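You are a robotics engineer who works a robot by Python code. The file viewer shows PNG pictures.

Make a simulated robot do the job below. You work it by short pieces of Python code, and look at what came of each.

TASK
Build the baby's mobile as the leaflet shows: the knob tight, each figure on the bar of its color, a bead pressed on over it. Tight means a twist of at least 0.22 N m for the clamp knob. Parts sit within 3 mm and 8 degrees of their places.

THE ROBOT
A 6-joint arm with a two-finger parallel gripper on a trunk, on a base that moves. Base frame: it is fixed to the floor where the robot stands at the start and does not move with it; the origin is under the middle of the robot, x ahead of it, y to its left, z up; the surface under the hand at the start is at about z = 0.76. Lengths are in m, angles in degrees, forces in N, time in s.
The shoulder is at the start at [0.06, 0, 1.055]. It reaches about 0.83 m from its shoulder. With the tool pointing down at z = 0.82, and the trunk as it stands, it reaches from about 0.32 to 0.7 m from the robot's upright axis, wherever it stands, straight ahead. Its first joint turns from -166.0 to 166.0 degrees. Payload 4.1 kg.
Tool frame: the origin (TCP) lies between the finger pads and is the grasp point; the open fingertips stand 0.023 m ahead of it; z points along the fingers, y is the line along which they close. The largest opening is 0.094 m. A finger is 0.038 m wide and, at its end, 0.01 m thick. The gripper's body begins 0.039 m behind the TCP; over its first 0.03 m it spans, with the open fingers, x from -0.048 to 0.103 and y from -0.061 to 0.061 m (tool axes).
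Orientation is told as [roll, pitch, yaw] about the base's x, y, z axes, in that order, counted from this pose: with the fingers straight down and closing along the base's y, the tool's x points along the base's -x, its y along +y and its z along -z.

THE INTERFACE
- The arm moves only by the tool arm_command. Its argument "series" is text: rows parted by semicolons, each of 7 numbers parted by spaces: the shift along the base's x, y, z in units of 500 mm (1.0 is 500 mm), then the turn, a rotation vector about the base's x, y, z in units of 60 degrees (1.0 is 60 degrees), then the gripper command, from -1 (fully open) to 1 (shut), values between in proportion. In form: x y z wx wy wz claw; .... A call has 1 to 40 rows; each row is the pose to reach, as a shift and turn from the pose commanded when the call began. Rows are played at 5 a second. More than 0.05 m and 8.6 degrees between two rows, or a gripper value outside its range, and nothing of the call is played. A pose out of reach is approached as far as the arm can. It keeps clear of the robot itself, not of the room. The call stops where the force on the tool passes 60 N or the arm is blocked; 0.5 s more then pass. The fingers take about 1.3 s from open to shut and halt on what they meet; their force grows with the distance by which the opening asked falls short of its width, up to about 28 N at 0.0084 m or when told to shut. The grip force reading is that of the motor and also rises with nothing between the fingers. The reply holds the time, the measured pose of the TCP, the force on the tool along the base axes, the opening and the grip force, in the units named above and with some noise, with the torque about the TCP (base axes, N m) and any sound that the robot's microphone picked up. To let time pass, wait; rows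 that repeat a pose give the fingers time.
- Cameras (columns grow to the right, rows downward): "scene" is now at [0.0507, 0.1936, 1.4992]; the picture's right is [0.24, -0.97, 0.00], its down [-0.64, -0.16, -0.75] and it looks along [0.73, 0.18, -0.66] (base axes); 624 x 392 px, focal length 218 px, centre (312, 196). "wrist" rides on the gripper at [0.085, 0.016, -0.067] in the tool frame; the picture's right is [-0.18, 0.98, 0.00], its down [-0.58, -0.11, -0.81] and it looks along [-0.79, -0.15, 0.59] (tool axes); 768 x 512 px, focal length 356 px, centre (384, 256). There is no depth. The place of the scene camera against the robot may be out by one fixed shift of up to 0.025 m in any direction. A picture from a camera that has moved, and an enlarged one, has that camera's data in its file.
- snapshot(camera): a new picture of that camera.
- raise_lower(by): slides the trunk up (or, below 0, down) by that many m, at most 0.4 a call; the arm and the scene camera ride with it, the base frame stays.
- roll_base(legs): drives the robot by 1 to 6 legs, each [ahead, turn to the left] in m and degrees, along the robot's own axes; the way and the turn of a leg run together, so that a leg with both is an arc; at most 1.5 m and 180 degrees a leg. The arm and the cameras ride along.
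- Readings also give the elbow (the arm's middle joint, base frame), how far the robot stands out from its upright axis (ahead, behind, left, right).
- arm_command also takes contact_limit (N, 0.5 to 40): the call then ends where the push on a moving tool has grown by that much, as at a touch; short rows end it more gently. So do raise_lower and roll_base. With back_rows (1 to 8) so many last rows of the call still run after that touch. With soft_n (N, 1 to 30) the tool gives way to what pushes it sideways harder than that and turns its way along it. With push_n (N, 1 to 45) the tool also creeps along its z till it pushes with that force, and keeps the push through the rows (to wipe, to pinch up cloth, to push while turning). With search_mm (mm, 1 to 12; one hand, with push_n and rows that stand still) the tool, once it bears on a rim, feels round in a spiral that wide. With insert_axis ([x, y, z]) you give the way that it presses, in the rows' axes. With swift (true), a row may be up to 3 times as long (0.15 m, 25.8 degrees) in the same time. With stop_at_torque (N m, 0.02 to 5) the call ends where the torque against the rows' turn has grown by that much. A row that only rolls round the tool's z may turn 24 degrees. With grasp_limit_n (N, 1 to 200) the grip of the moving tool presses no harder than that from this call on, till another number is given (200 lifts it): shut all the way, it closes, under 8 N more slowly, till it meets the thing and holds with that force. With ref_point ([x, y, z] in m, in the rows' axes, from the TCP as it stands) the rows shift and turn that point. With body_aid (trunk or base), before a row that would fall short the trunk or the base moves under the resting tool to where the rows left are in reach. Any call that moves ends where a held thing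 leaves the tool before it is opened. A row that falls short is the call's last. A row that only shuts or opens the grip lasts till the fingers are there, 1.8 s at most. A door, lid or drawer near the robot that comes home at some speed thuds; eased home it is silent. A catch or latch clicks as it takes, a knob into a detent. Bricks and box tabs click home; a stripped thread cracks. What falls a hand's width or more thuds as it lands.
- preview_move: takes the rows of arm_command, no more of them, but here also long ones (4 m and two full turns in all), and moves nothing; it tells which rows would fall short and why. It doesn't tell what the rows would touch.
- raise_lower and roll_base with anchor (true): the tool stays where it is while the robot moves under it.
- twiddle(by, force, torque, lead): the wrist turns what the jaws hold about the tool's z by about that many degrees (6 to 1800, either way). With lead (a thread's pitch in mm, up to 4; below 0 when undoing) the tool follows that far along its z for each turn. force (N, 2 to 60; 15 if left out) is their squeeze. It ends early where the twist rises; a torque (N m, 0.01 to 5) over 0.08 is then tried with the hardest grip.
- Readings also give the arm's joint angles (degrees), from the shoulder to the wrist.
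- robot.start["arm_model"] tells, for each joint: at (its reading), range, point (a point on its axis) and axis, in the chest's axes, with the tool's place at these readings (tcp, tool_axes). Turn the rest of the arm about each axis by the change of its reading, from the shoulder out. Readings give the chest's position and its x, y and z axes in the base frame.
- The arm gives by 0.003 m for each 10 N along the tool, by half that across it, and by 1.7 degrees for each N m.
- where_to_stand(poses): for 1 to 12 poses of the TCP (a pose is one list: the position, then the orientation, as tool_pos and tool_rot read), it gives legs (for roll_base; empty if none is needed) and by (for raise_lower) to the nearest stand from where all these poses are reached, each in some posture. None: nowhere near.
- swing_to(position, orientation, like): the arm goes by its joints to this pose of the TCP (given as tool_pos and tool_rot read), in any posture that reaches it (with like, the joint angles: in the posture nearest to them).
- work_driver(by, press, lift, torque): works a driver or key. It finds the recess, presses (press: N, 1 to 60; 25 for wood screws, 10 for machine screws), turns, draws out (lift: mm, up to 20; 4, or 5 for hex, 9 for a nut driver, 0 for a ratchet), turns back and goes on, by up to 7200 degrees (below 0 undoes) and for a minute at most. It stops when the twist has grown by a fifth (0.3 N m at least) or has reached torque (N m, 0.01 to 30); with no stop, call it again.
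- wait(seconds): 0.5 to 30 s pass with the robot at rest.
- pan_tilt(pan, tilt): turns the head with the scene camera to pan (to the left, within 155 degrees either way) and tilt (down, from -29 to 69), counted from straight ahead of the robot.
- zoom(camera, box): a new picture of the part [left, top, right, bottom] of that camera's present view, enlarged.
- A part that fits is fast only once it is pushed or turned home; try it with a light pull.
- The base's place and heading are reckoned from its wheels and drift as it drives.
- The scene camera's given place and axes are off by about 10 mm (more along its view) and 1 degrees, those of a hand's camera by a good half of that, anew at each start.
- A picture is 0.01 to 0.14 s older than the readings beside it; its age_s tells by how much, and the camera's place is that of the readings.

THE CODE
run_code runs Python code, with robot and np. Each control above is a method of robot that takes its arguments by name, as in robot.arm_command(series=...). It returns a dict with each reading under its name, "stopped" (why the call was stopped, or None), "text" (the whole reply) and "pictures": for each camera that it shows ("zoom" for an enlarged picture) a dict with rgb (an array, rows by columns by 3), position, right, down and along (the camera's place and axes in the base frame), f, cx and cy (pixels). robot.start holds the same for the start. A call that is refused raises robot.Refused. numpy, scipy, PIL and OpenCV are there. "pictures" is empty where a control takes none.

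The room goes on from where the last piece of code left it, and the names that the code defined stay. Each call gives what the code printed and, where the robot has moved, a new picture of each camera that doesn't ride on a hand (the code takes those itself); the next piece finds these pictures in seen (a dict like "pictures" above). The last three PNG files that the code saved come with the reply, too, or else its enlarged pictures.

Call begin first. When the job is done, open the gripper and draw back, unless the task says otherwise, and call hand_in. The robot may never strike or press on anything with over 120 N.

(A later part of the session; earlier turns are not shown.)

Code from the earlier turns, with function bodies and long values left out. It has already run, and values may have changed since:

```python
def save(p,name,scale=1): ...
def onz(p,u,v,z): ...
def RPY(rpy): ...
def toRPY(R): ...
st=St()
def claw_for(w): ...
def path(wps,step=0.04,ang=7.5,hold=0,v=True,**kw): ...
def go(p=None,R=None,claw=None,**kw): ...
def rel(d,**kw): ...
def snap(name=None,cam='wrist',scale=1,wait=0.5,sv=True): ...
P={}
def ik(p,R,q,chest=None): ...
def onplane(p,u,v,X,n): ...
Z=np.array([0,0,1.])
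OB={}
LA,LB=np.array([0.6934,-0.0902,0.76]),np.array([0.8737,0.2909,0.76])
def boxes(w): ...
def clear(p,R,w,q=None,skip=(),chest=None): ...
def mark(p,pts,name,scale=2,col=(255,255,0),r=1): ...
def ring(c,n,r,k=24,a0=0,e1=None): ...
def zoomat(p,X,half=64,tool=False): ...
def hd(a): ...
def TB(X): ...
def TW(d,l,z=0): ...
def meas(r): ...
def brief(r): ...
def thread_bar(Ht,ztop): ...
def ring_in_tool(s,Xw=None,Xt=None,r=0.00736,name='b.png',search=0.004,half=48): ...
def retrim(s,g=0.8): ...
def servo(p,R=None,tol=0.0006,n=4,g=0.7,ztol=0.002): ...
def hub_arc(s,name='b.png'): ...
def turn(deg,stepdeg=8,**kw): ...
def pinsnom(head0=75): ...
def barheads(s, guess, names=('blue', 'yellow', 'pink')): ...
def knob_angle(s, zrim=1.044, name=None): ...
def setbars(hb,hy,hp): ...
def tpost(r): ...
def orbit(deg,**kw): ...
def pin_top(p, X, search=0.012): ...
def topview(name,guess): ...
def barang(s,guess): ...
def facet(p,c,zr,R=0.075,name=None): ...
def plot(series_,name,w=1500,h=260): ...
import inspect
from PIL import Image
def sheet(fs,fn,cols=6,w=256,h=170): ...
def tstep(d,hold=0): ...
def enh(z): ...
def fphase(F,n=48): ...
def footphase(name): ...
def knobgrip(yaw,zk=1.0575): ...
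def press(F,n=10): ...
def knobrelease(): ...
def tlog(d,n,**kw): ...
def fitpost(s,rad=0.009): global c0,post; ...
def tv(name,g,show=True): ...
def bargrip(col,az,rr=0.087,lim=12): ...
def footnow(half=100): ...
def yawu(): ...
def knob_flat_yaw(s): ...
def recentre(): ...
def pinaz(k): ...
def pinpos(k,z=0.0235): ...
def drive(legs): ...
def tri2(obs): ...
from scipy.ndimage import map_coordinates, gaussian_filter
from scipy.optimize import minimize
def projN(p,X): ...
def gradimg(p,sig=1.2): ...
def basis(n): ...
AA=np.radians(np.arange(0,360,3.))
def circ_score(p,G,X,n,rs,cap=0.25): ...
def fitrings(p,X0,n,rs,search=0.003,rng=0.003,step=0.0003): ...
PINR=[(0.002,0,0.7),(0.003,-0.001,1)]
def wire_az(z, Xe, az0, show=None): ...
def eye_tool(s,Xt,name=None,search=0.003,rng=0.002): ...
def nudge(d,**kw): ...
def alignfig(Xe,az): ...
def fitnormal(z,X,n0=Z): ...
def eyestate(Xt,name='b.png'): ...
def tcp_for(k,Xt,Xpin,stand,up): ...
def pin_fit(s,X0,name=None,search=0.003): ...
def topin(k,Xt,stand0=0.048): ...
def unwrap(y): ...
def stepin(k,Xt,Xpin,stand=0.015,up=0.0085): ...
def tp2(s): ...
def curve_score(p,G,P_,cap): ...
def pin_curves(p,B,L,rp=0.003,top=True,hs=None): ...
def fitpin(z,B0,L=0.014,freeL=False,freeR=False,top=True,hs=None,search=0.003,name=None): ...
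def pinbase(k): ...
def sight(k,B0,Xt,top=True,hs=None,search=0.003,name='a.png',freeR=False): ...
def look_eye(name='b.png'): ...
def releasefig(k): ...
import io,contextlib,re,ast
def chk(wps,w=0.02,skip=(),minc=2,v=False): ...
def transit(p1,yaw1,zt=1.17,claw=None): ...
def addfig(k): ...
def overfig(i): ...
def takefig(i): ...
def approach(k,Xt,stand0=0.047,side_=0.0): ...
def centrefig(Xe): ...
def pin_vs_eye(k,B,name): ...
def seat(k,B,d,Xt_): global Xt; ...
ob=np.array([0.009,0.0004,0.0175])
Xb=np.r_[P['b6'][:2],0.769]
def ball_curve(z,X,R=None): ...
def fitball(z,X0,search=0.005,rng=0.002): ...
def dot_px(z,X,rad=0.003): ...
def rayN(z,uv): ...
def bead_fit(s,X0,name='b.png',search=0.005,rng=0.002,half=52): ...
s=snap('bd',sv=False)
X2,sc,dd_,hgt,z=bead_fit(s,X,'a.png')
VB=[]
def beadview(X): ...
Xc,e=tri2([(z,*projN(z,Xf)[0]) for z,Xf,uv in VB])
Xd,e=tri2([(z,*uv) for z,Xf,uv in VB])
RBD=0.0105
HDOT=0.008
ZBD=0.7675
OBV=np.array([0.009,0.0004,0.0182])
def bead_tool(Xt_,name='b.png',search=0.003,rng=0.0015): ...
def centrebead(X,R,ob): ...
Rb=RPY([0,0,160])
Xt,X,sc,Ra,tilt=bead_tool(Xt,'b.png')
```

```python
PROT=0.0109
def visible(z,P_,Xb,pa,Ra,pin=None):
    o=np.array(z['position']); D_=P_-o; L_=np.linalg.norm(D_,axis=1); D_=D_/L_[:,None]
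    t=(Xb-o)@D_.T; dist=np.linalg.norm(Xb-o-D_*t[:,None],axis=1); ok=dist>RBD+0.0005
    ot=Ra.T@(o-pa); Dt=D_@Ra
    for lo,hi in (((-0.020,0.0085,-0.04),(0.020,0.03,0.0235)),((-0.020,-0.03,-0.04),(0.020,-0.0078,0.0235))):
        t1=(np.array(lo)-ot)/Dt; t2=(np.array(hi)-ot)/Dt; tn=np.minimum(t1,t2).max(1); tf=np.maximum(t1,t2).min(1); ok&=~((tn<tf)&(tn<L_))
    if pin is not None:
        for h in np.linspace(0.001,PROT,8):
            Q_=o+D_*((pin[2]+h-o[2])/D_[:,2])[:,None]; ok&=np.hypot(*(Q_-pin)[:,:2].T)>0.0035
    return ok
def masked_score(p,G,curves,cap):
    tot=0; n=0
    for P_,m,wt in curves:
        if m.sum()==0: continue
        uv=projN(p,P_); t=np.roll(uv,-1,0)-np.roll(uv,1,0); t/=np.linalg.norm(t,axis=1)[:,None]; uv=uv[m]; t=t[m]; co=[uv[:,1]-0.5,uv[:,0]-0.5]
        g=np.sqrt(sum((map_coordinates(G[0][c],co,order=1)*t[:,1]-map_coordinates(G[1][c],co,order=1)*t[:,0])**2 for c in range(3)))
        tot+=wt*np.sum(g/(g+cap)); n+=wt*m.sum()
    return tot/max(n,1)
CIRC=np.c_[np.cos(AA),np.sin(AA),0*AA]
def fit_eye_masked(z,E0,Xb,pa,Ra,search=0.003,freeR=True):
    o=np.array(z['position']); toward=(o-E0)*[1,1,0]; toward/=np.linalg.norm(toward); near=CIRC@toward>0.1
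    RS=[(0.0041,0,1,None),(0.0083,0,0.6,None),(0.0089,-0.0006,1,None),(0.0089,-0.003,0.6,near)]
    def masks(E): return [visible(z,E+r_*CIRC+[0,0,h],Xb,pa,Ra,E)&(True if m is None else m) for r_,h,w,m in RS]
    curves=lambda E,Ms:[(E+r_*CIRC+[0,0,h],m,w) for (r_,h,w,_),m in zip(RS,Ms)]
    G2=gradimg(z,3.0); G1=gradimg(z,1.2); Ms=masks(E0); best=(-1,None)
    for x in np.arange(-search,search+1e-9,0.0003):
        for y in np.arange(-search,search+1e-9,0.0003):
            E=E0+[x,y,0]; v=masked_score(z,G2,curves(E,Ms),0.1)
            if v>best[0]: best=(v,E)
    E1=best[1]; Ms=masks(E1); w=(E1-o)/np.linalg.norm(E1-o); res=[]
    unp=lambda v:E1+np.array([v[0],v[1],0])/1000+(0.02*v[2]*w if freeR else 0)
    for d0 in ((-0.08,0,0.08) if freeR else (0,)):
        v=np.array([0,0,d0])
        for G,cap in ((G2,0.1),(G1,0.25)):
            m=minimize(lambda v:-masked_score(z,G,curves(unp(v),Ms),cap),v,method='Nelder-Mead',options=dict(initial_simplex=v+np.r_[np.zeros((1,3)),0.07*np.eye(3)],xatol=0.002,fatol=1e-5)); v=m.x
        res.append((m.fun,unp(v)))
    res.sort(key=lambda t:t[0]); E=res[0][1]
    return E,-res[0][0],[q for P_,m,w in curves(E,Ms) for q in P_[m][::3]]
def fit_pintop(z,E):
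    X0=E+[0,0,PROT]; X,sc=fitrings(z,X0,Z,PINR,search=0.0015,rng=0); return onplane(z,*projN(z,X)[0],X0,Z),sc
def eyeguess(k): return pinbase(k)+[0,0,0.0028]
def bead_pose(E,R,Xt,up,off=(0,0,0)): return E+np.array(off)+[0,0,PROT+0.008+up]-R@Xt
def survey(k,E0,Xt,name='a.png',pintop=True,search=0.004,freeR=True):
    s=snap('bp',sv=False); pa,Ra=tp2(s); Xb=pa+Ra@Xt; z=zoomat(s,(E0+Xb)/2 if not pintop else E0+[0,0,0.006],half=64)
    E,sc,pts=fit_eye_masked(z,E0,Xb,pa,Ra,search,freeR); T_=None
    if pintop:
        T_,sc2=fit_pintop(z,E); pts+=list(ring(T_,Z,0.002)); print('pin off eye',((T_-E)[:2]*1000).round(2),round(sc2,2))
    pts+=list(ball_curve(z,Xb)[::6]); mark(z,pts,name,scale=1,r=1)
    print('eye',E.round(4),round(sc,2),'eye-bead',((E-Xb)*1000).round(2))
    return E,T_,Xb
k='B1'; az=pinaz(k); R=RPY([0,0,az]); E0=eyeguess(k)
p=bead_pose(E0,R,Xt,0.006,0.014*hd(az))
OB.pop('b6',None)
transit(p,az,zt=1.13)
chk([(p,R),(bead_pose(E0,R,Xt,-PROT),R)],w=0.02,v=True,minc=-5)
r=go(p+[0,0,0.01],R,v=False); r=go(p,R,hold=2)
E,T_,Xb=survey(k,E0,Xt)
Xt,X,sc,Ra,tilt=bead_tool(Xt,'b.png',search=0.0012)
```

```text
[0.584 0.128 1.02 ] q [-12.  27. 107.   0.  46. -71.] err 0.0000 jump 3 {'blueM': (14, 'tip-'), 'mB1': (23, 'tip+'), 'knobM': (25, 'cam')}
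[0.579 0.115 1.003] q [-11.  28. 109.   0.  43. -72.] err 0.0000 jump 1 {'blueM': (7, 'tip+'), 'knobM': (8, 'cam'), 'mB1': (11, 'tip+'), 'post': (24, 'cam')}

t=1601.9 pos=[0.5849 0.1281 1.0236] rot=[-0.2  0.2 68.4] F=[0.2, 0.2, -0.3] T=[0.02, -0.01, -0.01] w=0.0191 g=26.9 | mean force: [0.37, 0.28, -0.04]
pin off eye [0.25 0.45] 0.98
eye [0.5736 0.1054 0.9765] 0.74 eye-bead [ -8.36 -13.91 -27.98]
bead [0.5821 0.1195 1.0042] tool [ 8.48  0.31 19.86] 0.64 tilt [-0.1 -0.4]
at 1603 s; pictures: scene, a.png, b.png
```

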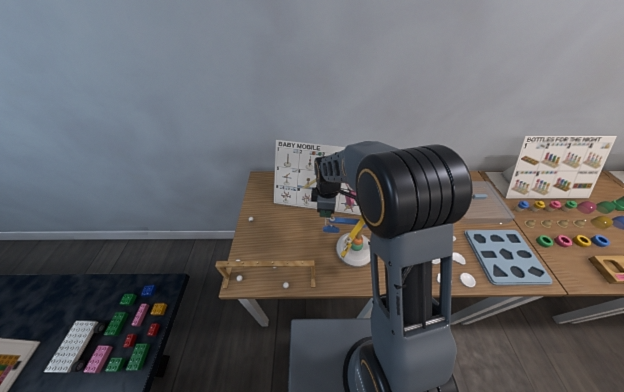

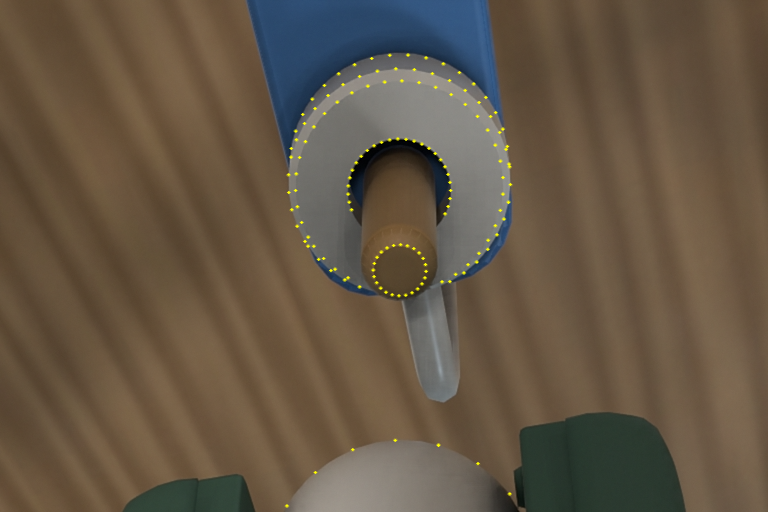

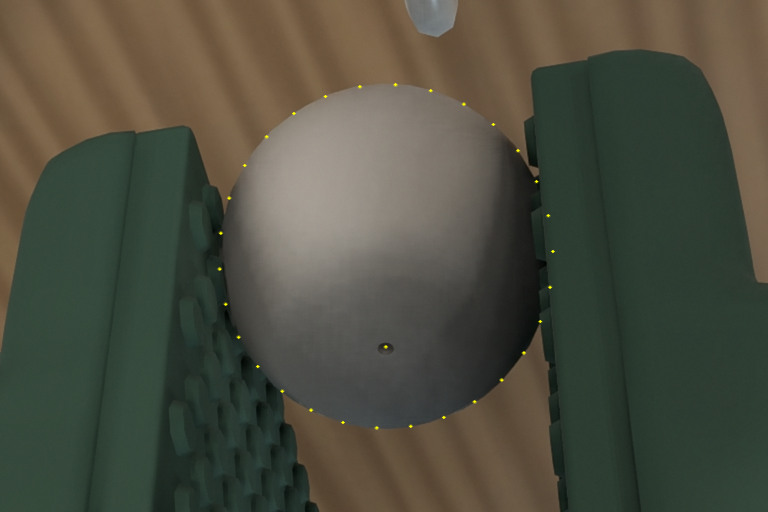

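```python
Xt=np.array([0.00875,0.00037,0.01955])
def centre_over(k,E,off,Xb,Xt,up=0.0025,tol=0.0005,n=7):
    d=E+off-Xb; 
    r=nudge([d[0],d[1],d[2]+PROT+0.008+up+0.0015],contact_limit=4)
    for it in range(n):
        E,_,Xb=survey(k,E,Xt,'a.png',pintop=False,search=0.0021,freeR=(it==0))
        d=E+off-Xb; gap=-d[2]-PROT-0.008; print('   d',(d[:2]*1000).round(2),'gap',round(gap*1000,1))
        if np.hypot(d[0],d[1])<tol and gap<up+0.001: break
        nudge([0.6*d[0],0.6*d[1],np.clip(up-gap,-0.0012,0.002)],contact_limit=4)
    return E,d,gap
off=np.r_[(T_-E)[:2],0]
E,d,gap=centre_over(k,E,off,Xb,Xt)
```

```text
eye [0.5744 0.1047 0.9774] 0.75 eye-bead [  0.7    0.64 -22.6 ]
   d [0.94 1.09] gap 3.7
eye [0.5732 0.1057 0.9774] 0.74 eye-bead [ -0.92  -1.07 -19.06]
   d [-0.67 -0.62] gap 0.2
eye [0.5738 0.1058 0.9774] 0.75 eye-bead [ -0.28   0.39 -21.58]
   d [-0.03  0.84] gap 2.7
eye [0.5725 0.1048 0.9774] 0.75 eye-bead [ -1.04  -1.33 -19.97]
   d [-0.79 -0.88] gap 1.1
eye [0.5739 0.1059 0.9774] 0.75 eye-bead [ -0.74  -0.39 -21.06]
   d [-0.49  0.06] gap 2.2
at 1610 s; pictures: scene, a.png
```

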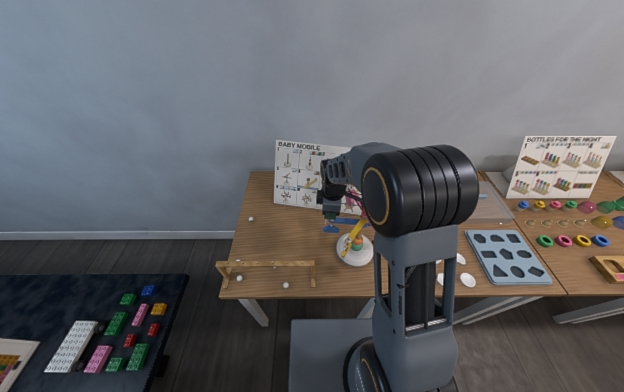

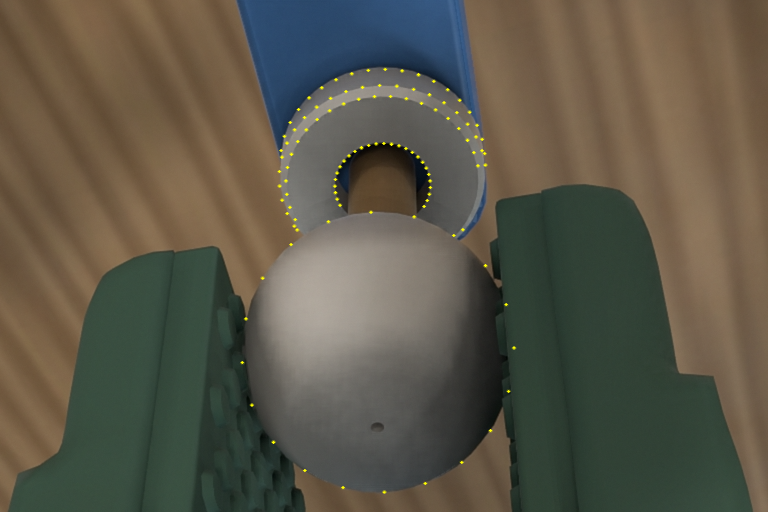

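```python
def status(k,E,off,name='a.png'):
    E,_,Xb=survey(k,E,Xt,name,pintop=False,search=0.0015,freeR=True); d=E+off-Xb; gap=-d[2]-PROT-0.008
    print('   d',(d[:2]*1000).round(2),'gap',round(gap*1000,1),'F',st.last['mean force'],'T',st.last['wrist_torque'],'cmd z',round(st.p[2],4)); return E,d,gap
def sounds(r): return [l for l in r['text'].split('\n') if re.search('sound|click|crack|thud|heard',l,re.I)]
for it in range(4):
    r=nudge([0.3*d[0],0.3*d[1],-0.0015],contact_limit=5); print(r['stopped'],sounds(r))
    E,d,gap=status(k,E,off,['a.png','b.png','c.png','c.png'][it])
    if st.last['mean force'][2]>4: break
```

```text
None []
eye [0.5738 0.1089 0.9713] 0.49 eye-bead [  1.37   2.41 -25.78]
   d [1.61 2.86] gap 6.9 F [-0.12, 0.17, -0.17] T [0.02, -0.01, 0.01] cmd z 1.0158
None []
eye [0.5743 0.1047 0.9767] 0.75 eye-bead [ -0.98  -1.93 -19.49]
   d [-0.73 -1.48] gap 0.6 F [0.04, -0.02, -0.27] T [-0.02, -0.01, 0.0] cmd z 1.0143
None []
eye [0.5726 0.1052 0.9758] 0.76 eye-bead [  0.28  -1.29 -18.28]
   d [ 0.53 -0.83] gap -0.6 F [0.37, 0.02, 0.03] T [-0.02, 0.02, -0.01] cmd z 1.0128
None []
eye [0.5736 0.106  0.9768] 0.77 eye-bead [  0.41  -0.55 -16.38]
   d [ 0.65 -0.1 ] gap -2.5 F [-0.12, -0.51, 0.05] T [0.01, 0.01, 0.02] cmd z 1.0113
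at 1615 s; pictures: scene, a.png, b.png, c.png
```

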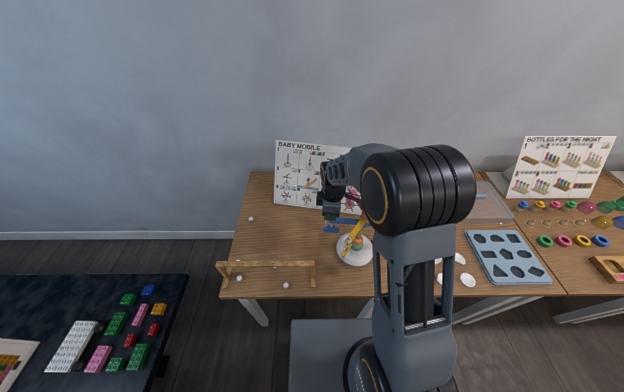

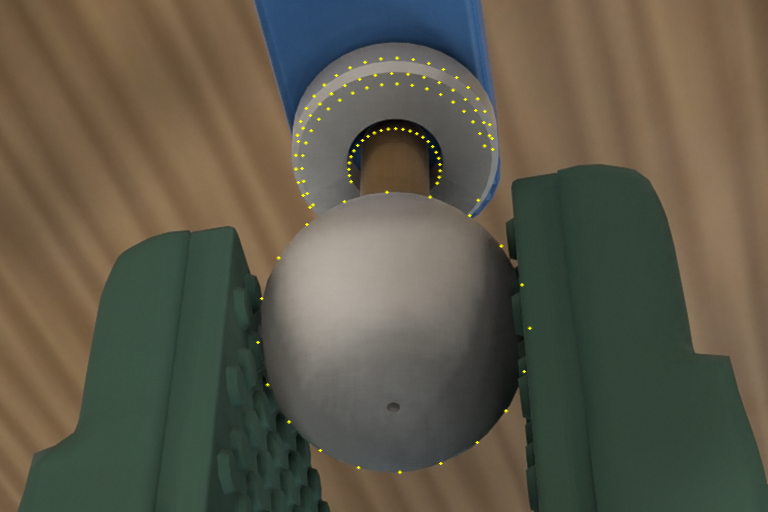

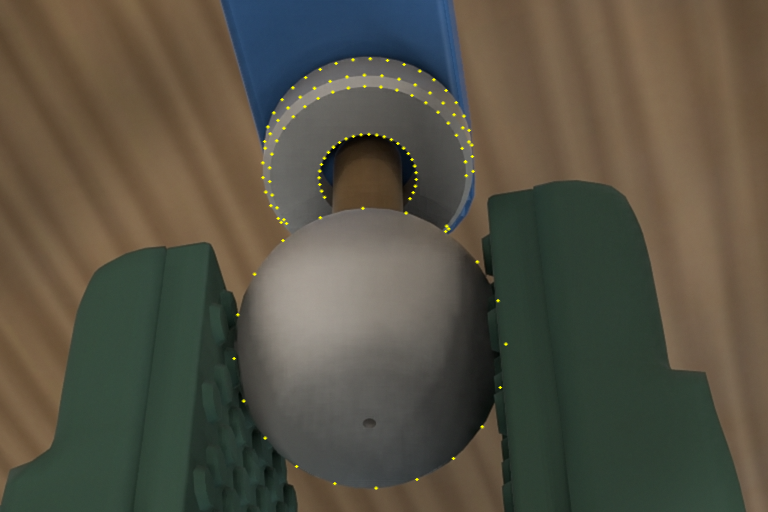

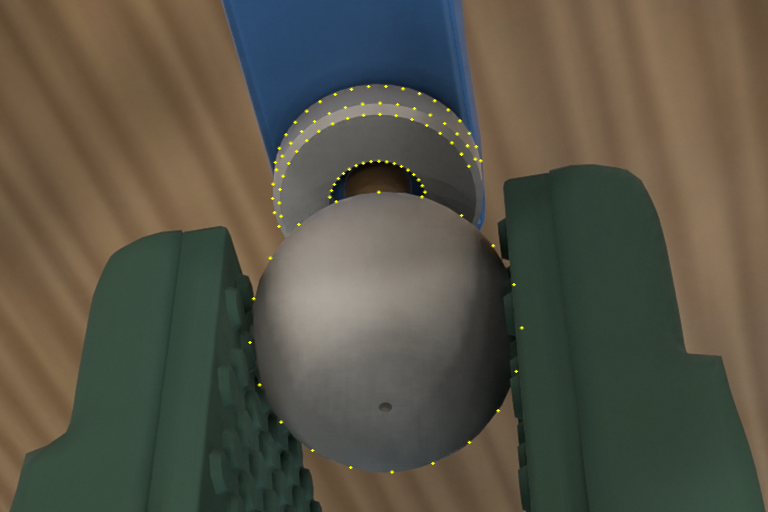

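```python
def status(k,E,off,name='a.png'):
    E1,_,Xb=survey(k,E,Xt,name,pintop=False,search=0.0024,freeR=True)
    if np.linalg.norm(E1-E)>0.004: print('   (fit doubtful)'); E1=E
    E=E1; d=E+off-Xb; gap=-d[2]-PROT-0.008
    print('   d',(d[:2]*1000).round(2),'gap',round(gap*1000,1),'F',st.last['mean force'],'T',st.last['wrist_torque'],'cmd z',round(st.p[2],4),'z',round(meas(st.last)[0][2],4)); return E,d,gap
for it in range(6):
    r=nudge([0,0,-0.0015],contact_limit=6); print(r['stopped'],sounds(r))
    E,d,gap=status(k,E,off,['a.png','a.png','b.png','b.png','c.png','c.png'][it])
    if st.last['mean force'][2]>7: break
print(r['text'])
```

```text
None []
eye [0.5723 0.106  0.9766] 0.76 eye-bead [ -0.42  -0.83 -15.17]
   d [-0.18 -0.38] gap -3.7 F [0.67, 0.71, 2.1] T [0.0, 0.02, 0.01] cmd z 1.0098 z 1.011
None []
eye [0.5727 0.1049 0.9761] 0.75 eye-bead [ -0.21  -0.48 -13.82]
   d [ 0.03 -0.03] gap -5.1 F [0.21, 0.82, 2.61] T [0.0, -0.02, -0.01] cmd z 1.0083 z 1.0098
None []
eye [0.572  0.106  0.9769] 0.7 eye-bead [ -0.75  -1.08 -10.65]
   d [-0.5  -0.63] gap -8.3 F [0.6, 1.4, 0.47] T [0.0, 0.02, 0.03] cmd z 1.0068 z 1.0075
None []
eye [0.5727 0.1053 0.9771] 0.7 eye-bead [-0.89 -1.33 -9.51]
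   d [-0.64 -0.88] gap -9.4 F [-0.07, 0.83, 0.15] T [0.02, 0.03, -0.02] cmd z 1.0053 z 1.0075
None []
eye [0.5728 0.1044 0.978 ] 0.7 eye-bead [-1.16 -1.76 -6.9 ]
   d [-0.92 -1.31] gap -12.0 F [0.06, 1.08, 0.06] T [0.05, -0.04, 0.02] cmd z 1.0038 z 1.0051
None []
eye [0.5728 0.1048 0.979 ] 0.7 eye-bead [-1.44 -2.16 -5.56]
   d [-1.2 -1.7] gap -13.3 F [0.38, 0.82, 0.69] T [-0.01, 0.0, -0.01] cmd z 1.0023 z 1.0032
time_s: 1622.5
tool_pos: [0.568, 0.0987, 1.0032]
tool_rot: [-0.2, 0.2, 67.2]
contact_force: [1.0, 0.4, 0.4]
mean force: [-0.29, 0.41, 0.61]
wrist_torque: [0.01, -0.01, -0.03]
width: 0.0189
grip_force: 26.7
joint angles: [-10.6, 27.7, 0.0, 109.5, -0.1, 42.7, -72.0]
elbow: [0.3177, 0.1208, 1.403]
joints allow a turn about the tool's z of: [240.0, -100.0]
trunk travel left (down, up): [-0.573, 0.017]
robot x, y, heading: [0.0788, 0.15, -15.5]
stands out: [0.537, 0.257, 0.276, 0.268]
chest position: [0.0796, 0.1512, 1.1437]
chest axes: [[0.9638, -0.2665, 0.0], [0.2665, 0.9638, -0.0001], [0.0, 0.0001, 1.0]]
head pan, tilt: [-0.1, 50.0]
at 1623 s; pictures: scene, a.png, b.png, c.png
```

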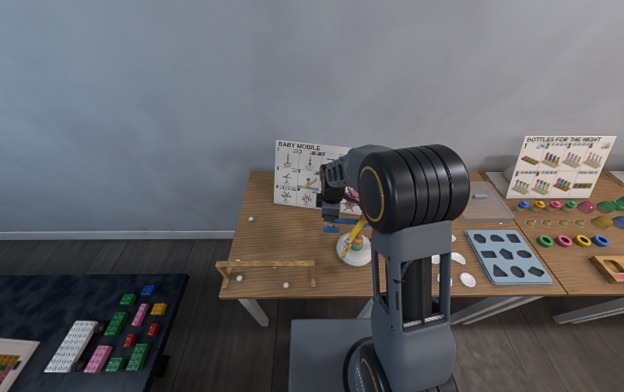

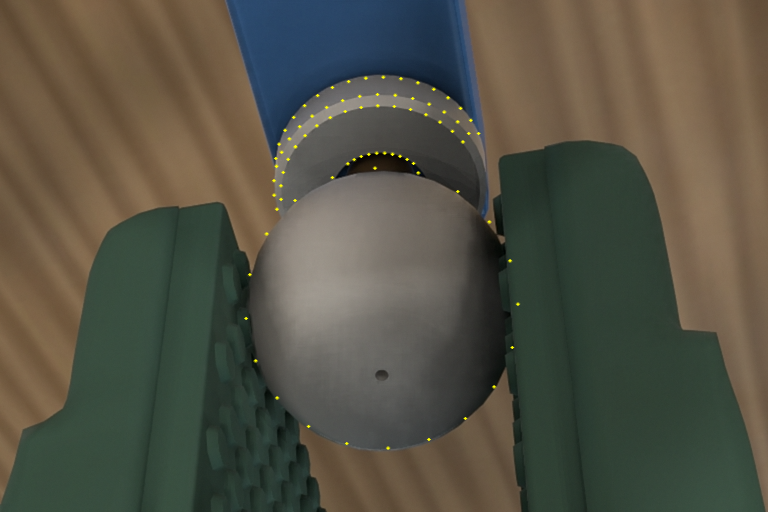

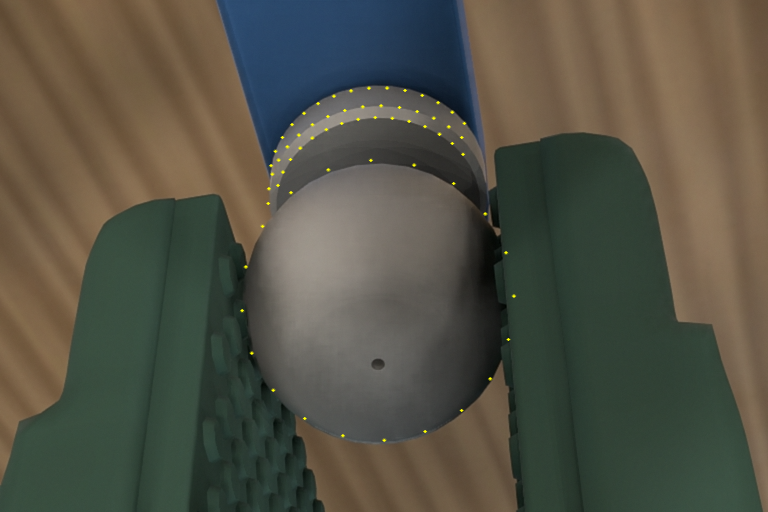

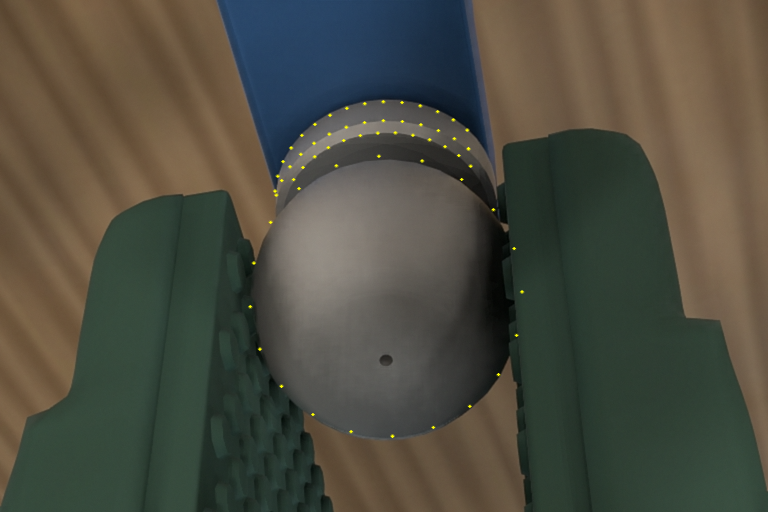

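```python
for it in range(7):
    r=nudge([0,0,-0.001],contact_limit=8); print(r['stopped'],sounds(r),r.get('mean force'),r['wrist_torque'],meas(r)[0].round(4),round(st.p[2],4))
    if (r.get('mean force') or r['contact_force'])[2]>7: break
Xt2,X,sc,Ra,tilt=bead_tool(Xt,'b.png',search=0.002)
r=robot.zoom(camera='scene',box=[300,190,390,270]); Image.fromarray(r['pictures']['zoom']['rgb']).save('c.png')
```

```text
None [] [0.38, 0.25, 0.7] [-0.02, 0.0, 0.03] [0.5758 0.1146 1.0032] 1.0013
None [] [-0.1, 0.0, 2.15] [-0.05, 0.06, 0.02] [0.5758 0.1147 1.0029] 1.0003
None [] [-0.07, 1.1, 4.38] [-0.01, 0.01, 0.01] [0.5757 0.1155 1.0025] 0.9993
None [] [0.32, 0.44, 4.96] [-0.06, 0.07, 0.04] [0.5758 0.1156 1.0023] 0.9983
None ['heard: snap'] [0.01, 0.64, 6.29] [-0.04, 0.05, 0.04] [0.5775 0.1159 1.0023] 0.9973
None [] [0.47, 0.79, 8.72] [-0.06, 0.04, 0.06] [0.5779 0.1163 1.0018] 0.9963
bead [0.574  0.1083 0.9825] tool [ 8.36  0.3  19.09] 0.67 tilt [-0.2  0.1]
at 1628 s; pictures: scene, b.png, c.png
```

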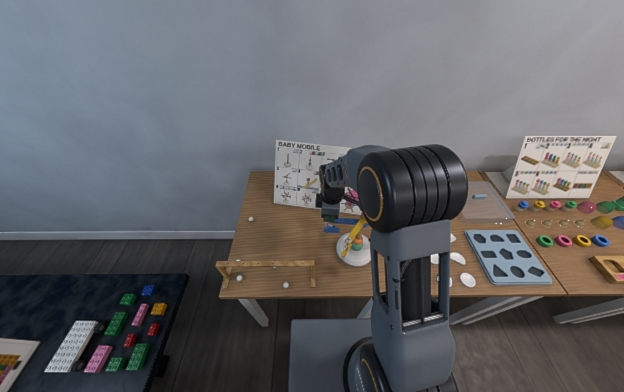

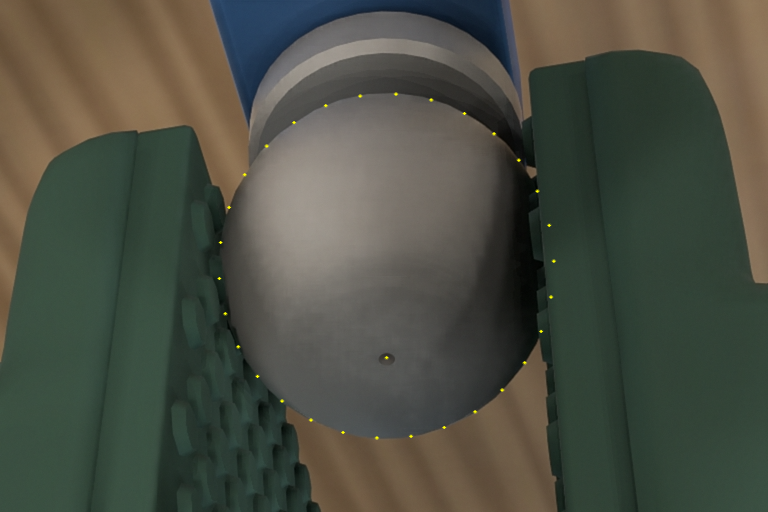

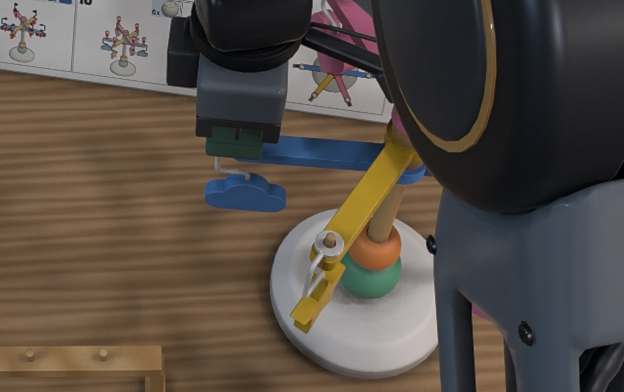

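```python
for it in range(10):
    r=nudge([0,0,0.001]); print(sounds(r),r.get('mean force'),meas(r)[0].round(4),round(st.p[2],4))
    if r['mean force'][2]<-1.4: break
r=nudge([0,0,-0.0015]); print(sounds(r),r.get('mean force'))
def releasebead(k,Xt):
    r=go(claw=claw_for(0.030),hold=3,v=False); print('open',sounds(r),r['mean force'])
    Xt2,X,sc,Ra,tilt=bead_tool(Xt,'b.png',search=0.003)
    r=rel([0,0,0.03],hold=1,v=False)
    s=snap('bq',sv=False); z=zoomat(s,X-[0,0,0.006],half=64); save(z,'c.png')
    OB['mb'+k]=X+0.0105*np.array([[1,0,0],[-1,0,0],[0,1,0],[0,-1,0],[0,0,0.8]])
    return X
X=releasebead(k,Xt)
r=robot.zoom(camera='scene',box=[305,200,375,250]); Image.fromarray(r['pictures']['zoom']['rgb']).save('a.png')
```

```text
[] [2.09, 1.44, 7.34] [0.5776 0.1163 1.002 ] 0.9973
[] [1.05, 2.57, 5.98] [0.5776 0.1163 1.0022] 0.9983
[] [3.15, 4.34, 3.5] [0.5772 0.1162 1.0025] 0.9993
[] [1.61, 4.68, 2.81] [0.5773 0.1162 1.0026] 1.0003
[] [1.92, 5.19, 1.05] [0.5766 0.1156 1.0028] 1.0013
[] [1.13, 2.66, -1.39] [0.5766 0.1156 1.0031] 1.0023
[] [0.64, 2.07, -1.78] [0.5766 0.1156 1.0032] 1.0033
[] [0.84, 2.46, -0.35]
open [] [0.31, 0.84, 0.01]
bead [0.574  0.1071 0.9844] tool [ 7.43  0.4  19.03] 0.77 tilt [-0.2 -0.1]
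at 1637 s; pictures: scene, b.png, c.png, a.png
```

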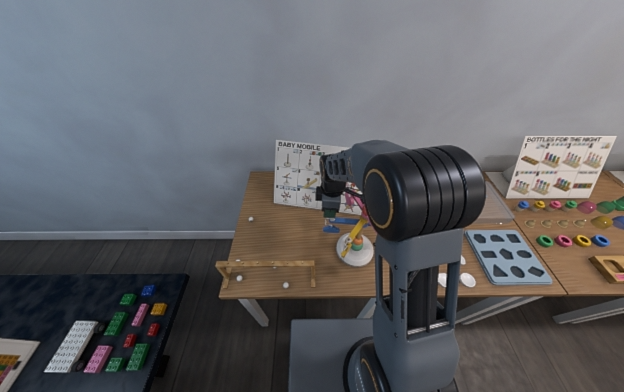

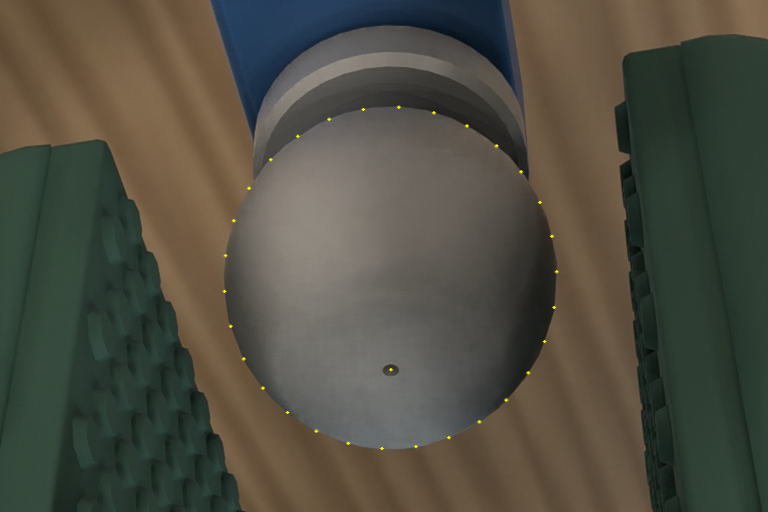

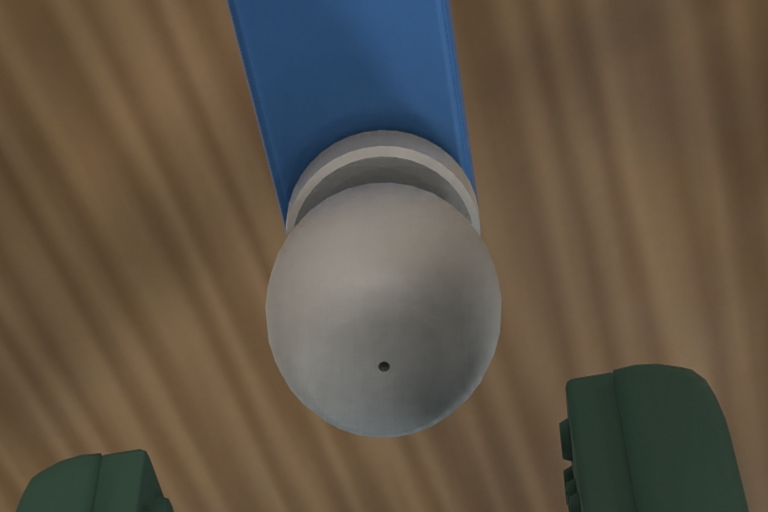

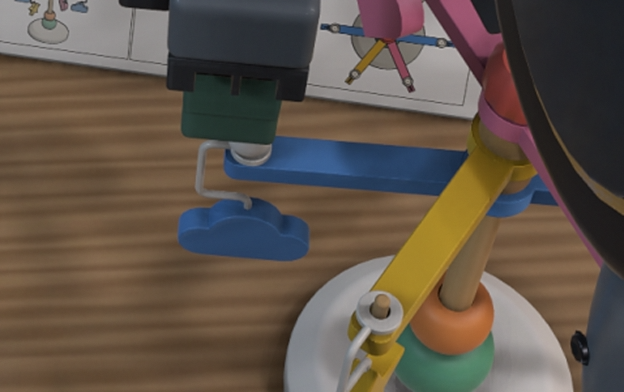

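```python
transit(TW(0.47,0.52,1.05),-15,zt=1.13,claw=-1)
r=go(TW(0.50,0.53,1.02),[0,18,-15],hold=2,v=False)
sA=snap('bsA',sv=False); mark(sA,list(OB['rack'][::3]),'a.png',scale=2,r=1)
BP_={}
for b in ['b1','b2','b3','b4','b5']:
    X0=np.r_[P[b][:2],0.768]; uv=projN(sA,X0)[0]; print(b,uv.round(0))
save(sA,'b.png',scale=2)
```

```text
b1 [318.  19.]
b2 [506.  -1.]
b3 [222. -93.]
b4 [ 475. -109.]
b5 [487. 225.]
at 1642 s; pictures: scene, a.png, b.png
```

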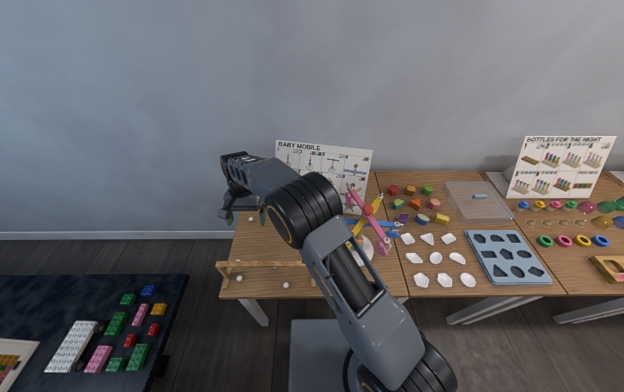

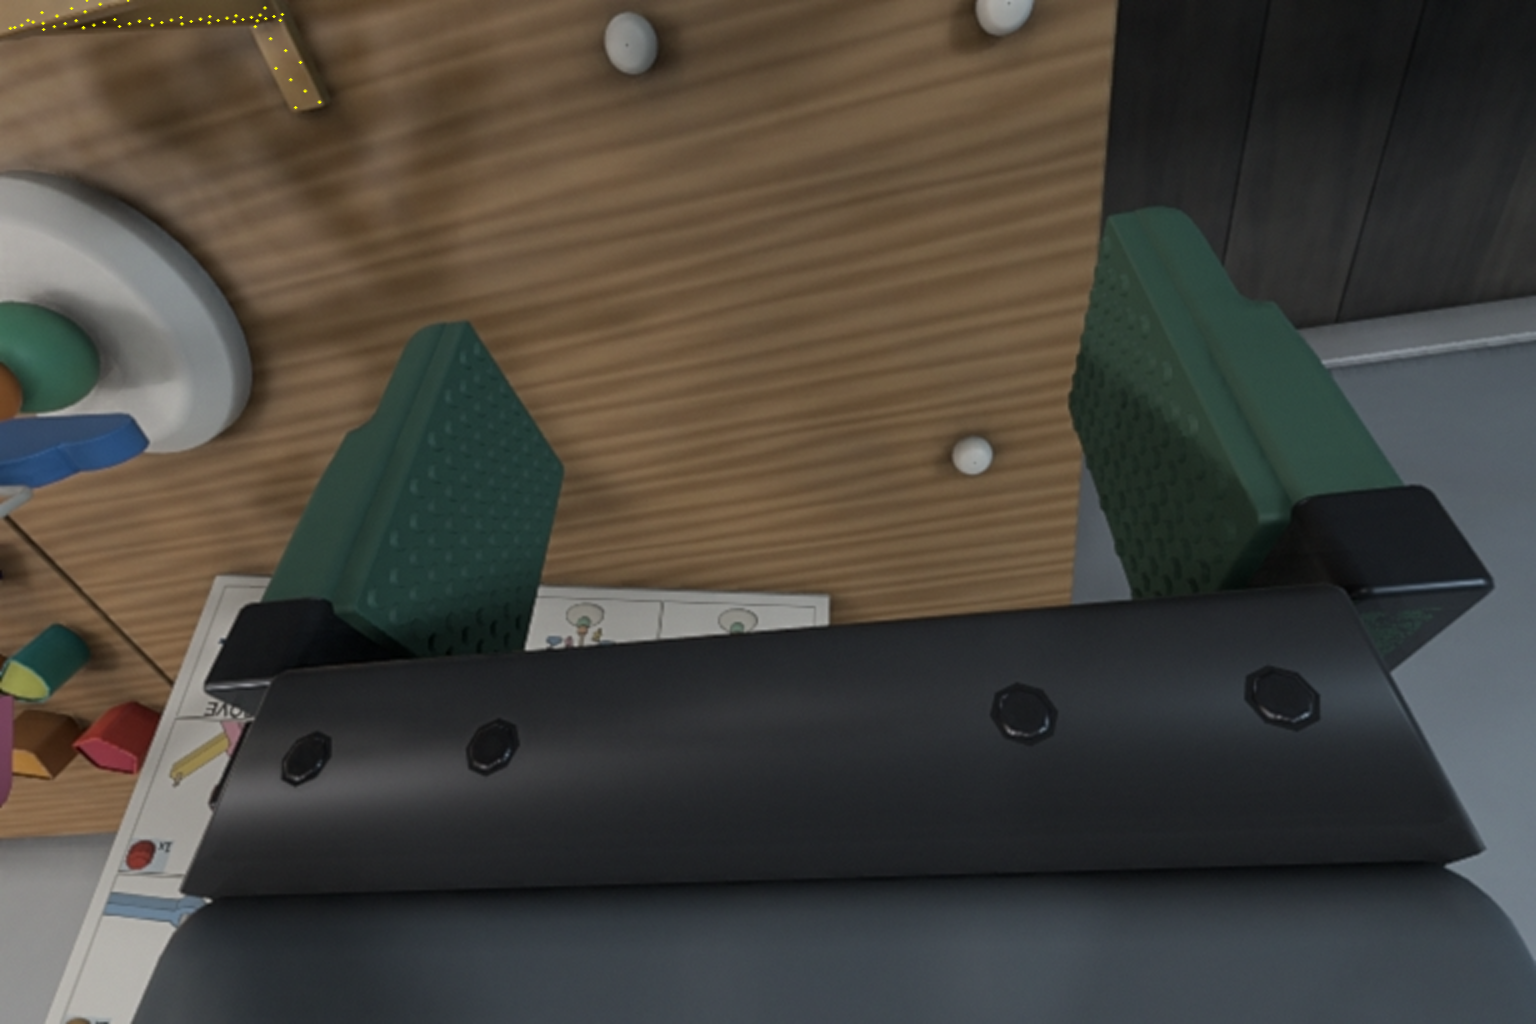

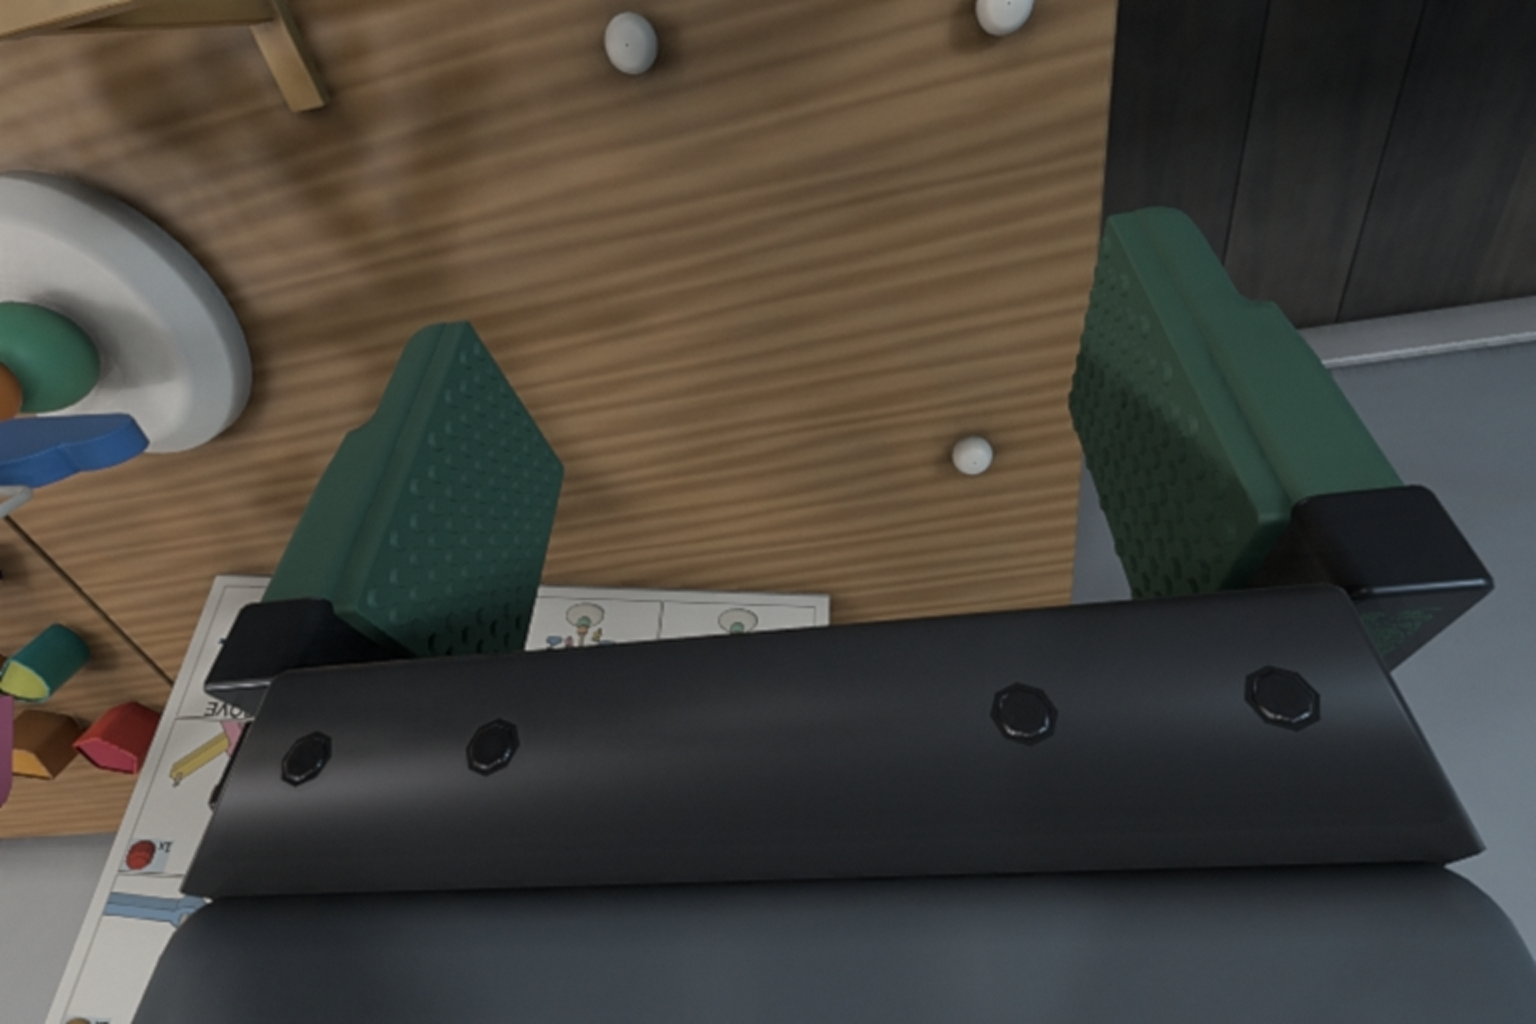

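```python
def measbead(s,b):
    X0=np.r_[P[b][:2],0.768]; z=zoomat(s,X0,half=40); X,sc=fitball(z,X0,0.008,0); X=onplane(z,*projN(z,X)[0],X0,Z)
    uv,q=dot_px(z,X+[0,0,HDOT]); o,d=rayN(z,uv); D_=o+d*((X[2]+HDOT-o[2])/d[2])
    print(b,X.round(4),TB(X).round(4),round(sc,2),'dot off',((D_-X)[:2]*1000).round(1),round(q,2)); return X
BP_['b5']=measbead(sA,'b5')
r=go(TW(0.365,0.52,1.02),[0,18,-15],hold=2,v=False)
sB=snap('bsB',sv=False); mark(sB,list(OB['rack'][::2]),'a.png',scale=2,r=1)
for b in ['b1','b2','b3','b4']: BP_[b]=measbead(sB,b)
```

```text
b5 [0.7953 0.4033 0.768 ] [0.664 0.595 0.768] 0.85 dot off [-0.1  0. ] 0.33
b1 [0.5502 0.3403 0.768 ] [0.443 0.471 0.768] 0.21 dot off [-0.5  1.4] 0.01
b2 [0.6004 0.4719 0.768 ] [0.458 0.611 0.768] 0.29 dot off [-2.3 -0.6] 0.01
b3 [0.4648 0.305  0.768 ] [0.37  0.415 0.768] 0.84 dot off [-0.   0.1] 0.47
b4 [0.5346 0.4685 0.768 ] [0.395 0.591 0.768] 0.86 dot off [-0.  0.] 0.47
at 1644 s; pictures: scene, a.png
```

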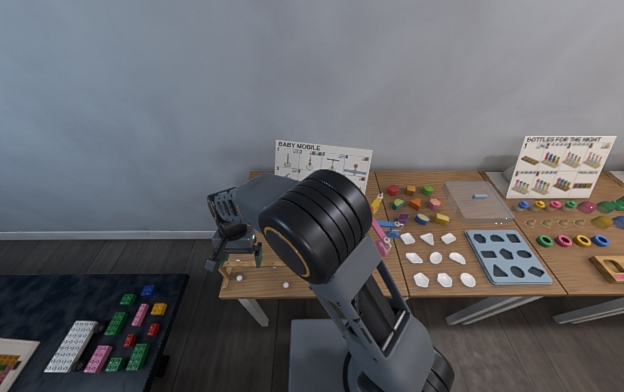

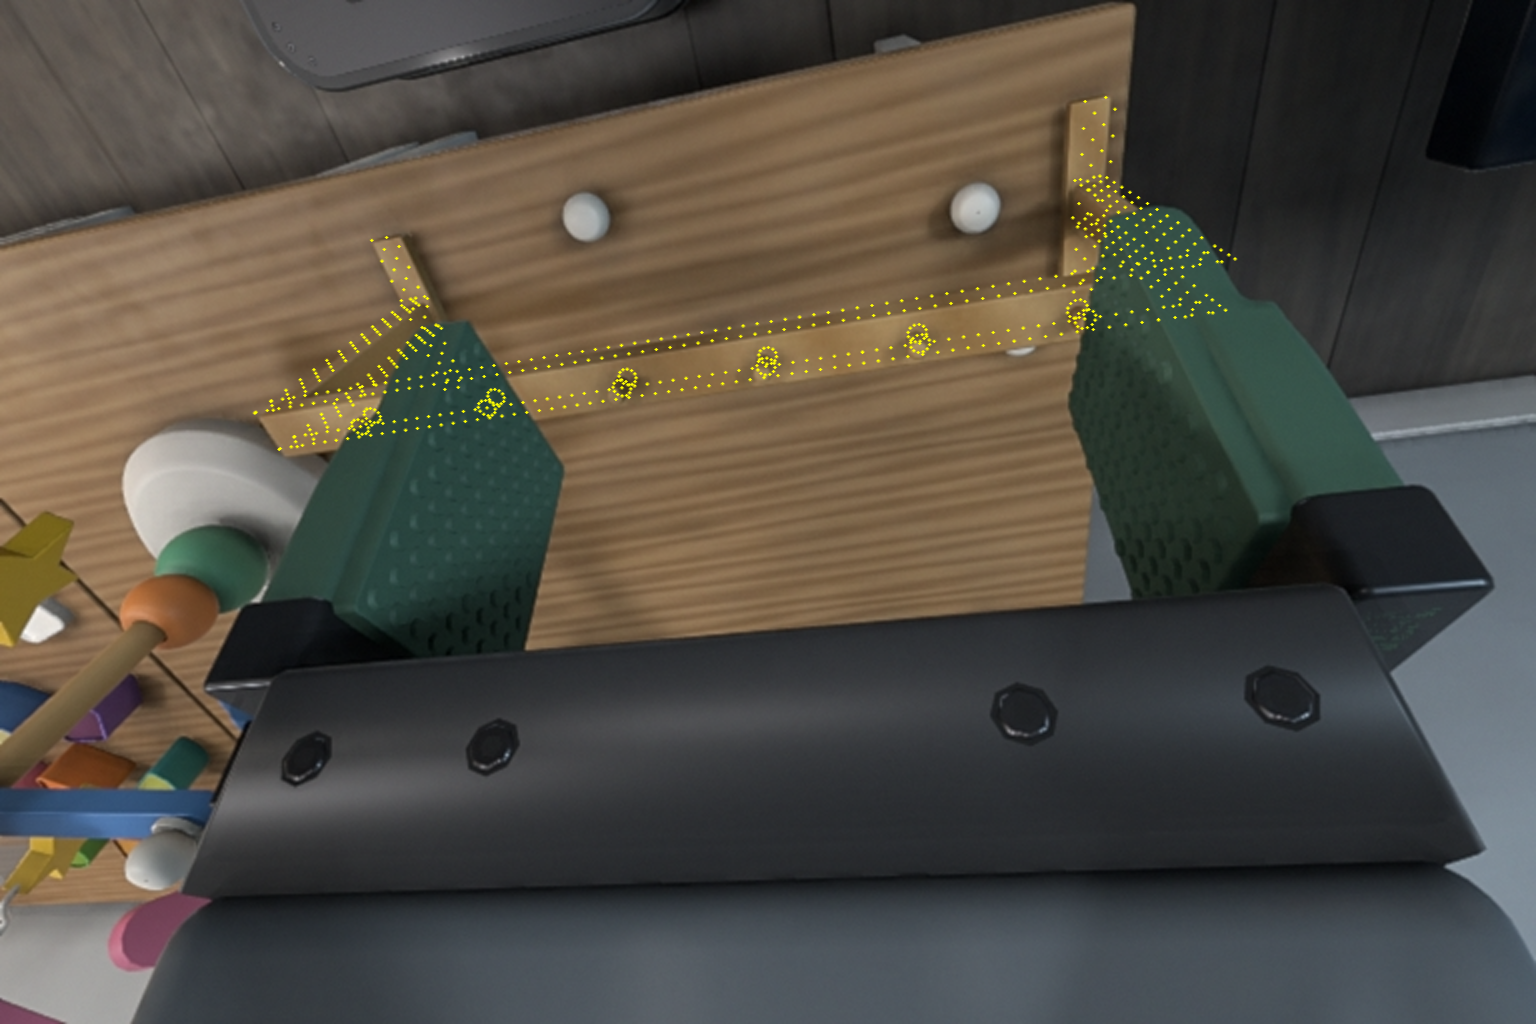

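```python
BP_['b1']=onz(sA,315.5,21.7,0.768); BP_['b2']=onz(sA,502,3,0.768)
for b in BP_:
    print(b,BP_[b].round(4),TB(BP_[b]).round(3)); OB[b]=OB[b]+(BP_[b]-OB[b].mean(0))
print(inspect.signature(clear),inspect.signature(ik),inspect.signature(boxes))
print(boxes(0.03))
print(LA,LB)
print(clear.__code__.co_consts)
```

```text
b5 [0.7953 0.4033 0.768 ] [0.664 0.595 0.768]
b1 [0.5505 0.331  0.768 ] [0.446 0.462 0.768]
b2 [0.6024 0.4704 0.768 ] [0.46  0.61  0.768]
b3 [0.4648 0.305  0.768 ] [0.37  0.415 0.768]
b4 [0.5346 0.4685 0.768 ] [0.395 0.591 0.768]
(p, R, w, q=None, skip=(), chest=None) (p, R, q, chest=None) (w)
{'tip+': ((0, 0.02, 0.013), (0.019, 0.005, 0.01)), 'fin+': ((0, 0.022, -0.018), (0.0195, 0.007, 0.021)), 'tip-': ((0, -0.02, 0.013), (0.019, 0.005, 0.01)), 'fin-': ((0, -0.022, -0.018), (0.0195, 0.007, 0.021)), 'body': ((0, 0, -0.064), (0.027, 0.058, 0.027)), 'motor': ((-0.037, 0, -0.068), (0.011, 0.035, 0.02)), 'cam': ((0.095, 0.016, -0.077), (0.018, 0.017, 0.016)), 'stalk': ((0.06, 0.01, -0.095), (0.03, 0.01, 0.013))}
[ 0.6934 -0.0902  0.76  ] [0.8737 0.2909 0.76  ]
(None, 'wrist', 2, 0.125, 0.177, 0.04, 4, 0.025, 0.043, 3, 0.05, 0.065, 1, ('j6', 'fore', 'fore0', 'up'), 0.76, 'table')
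at 1644 s; pictures: none, as the robot has not moved
```

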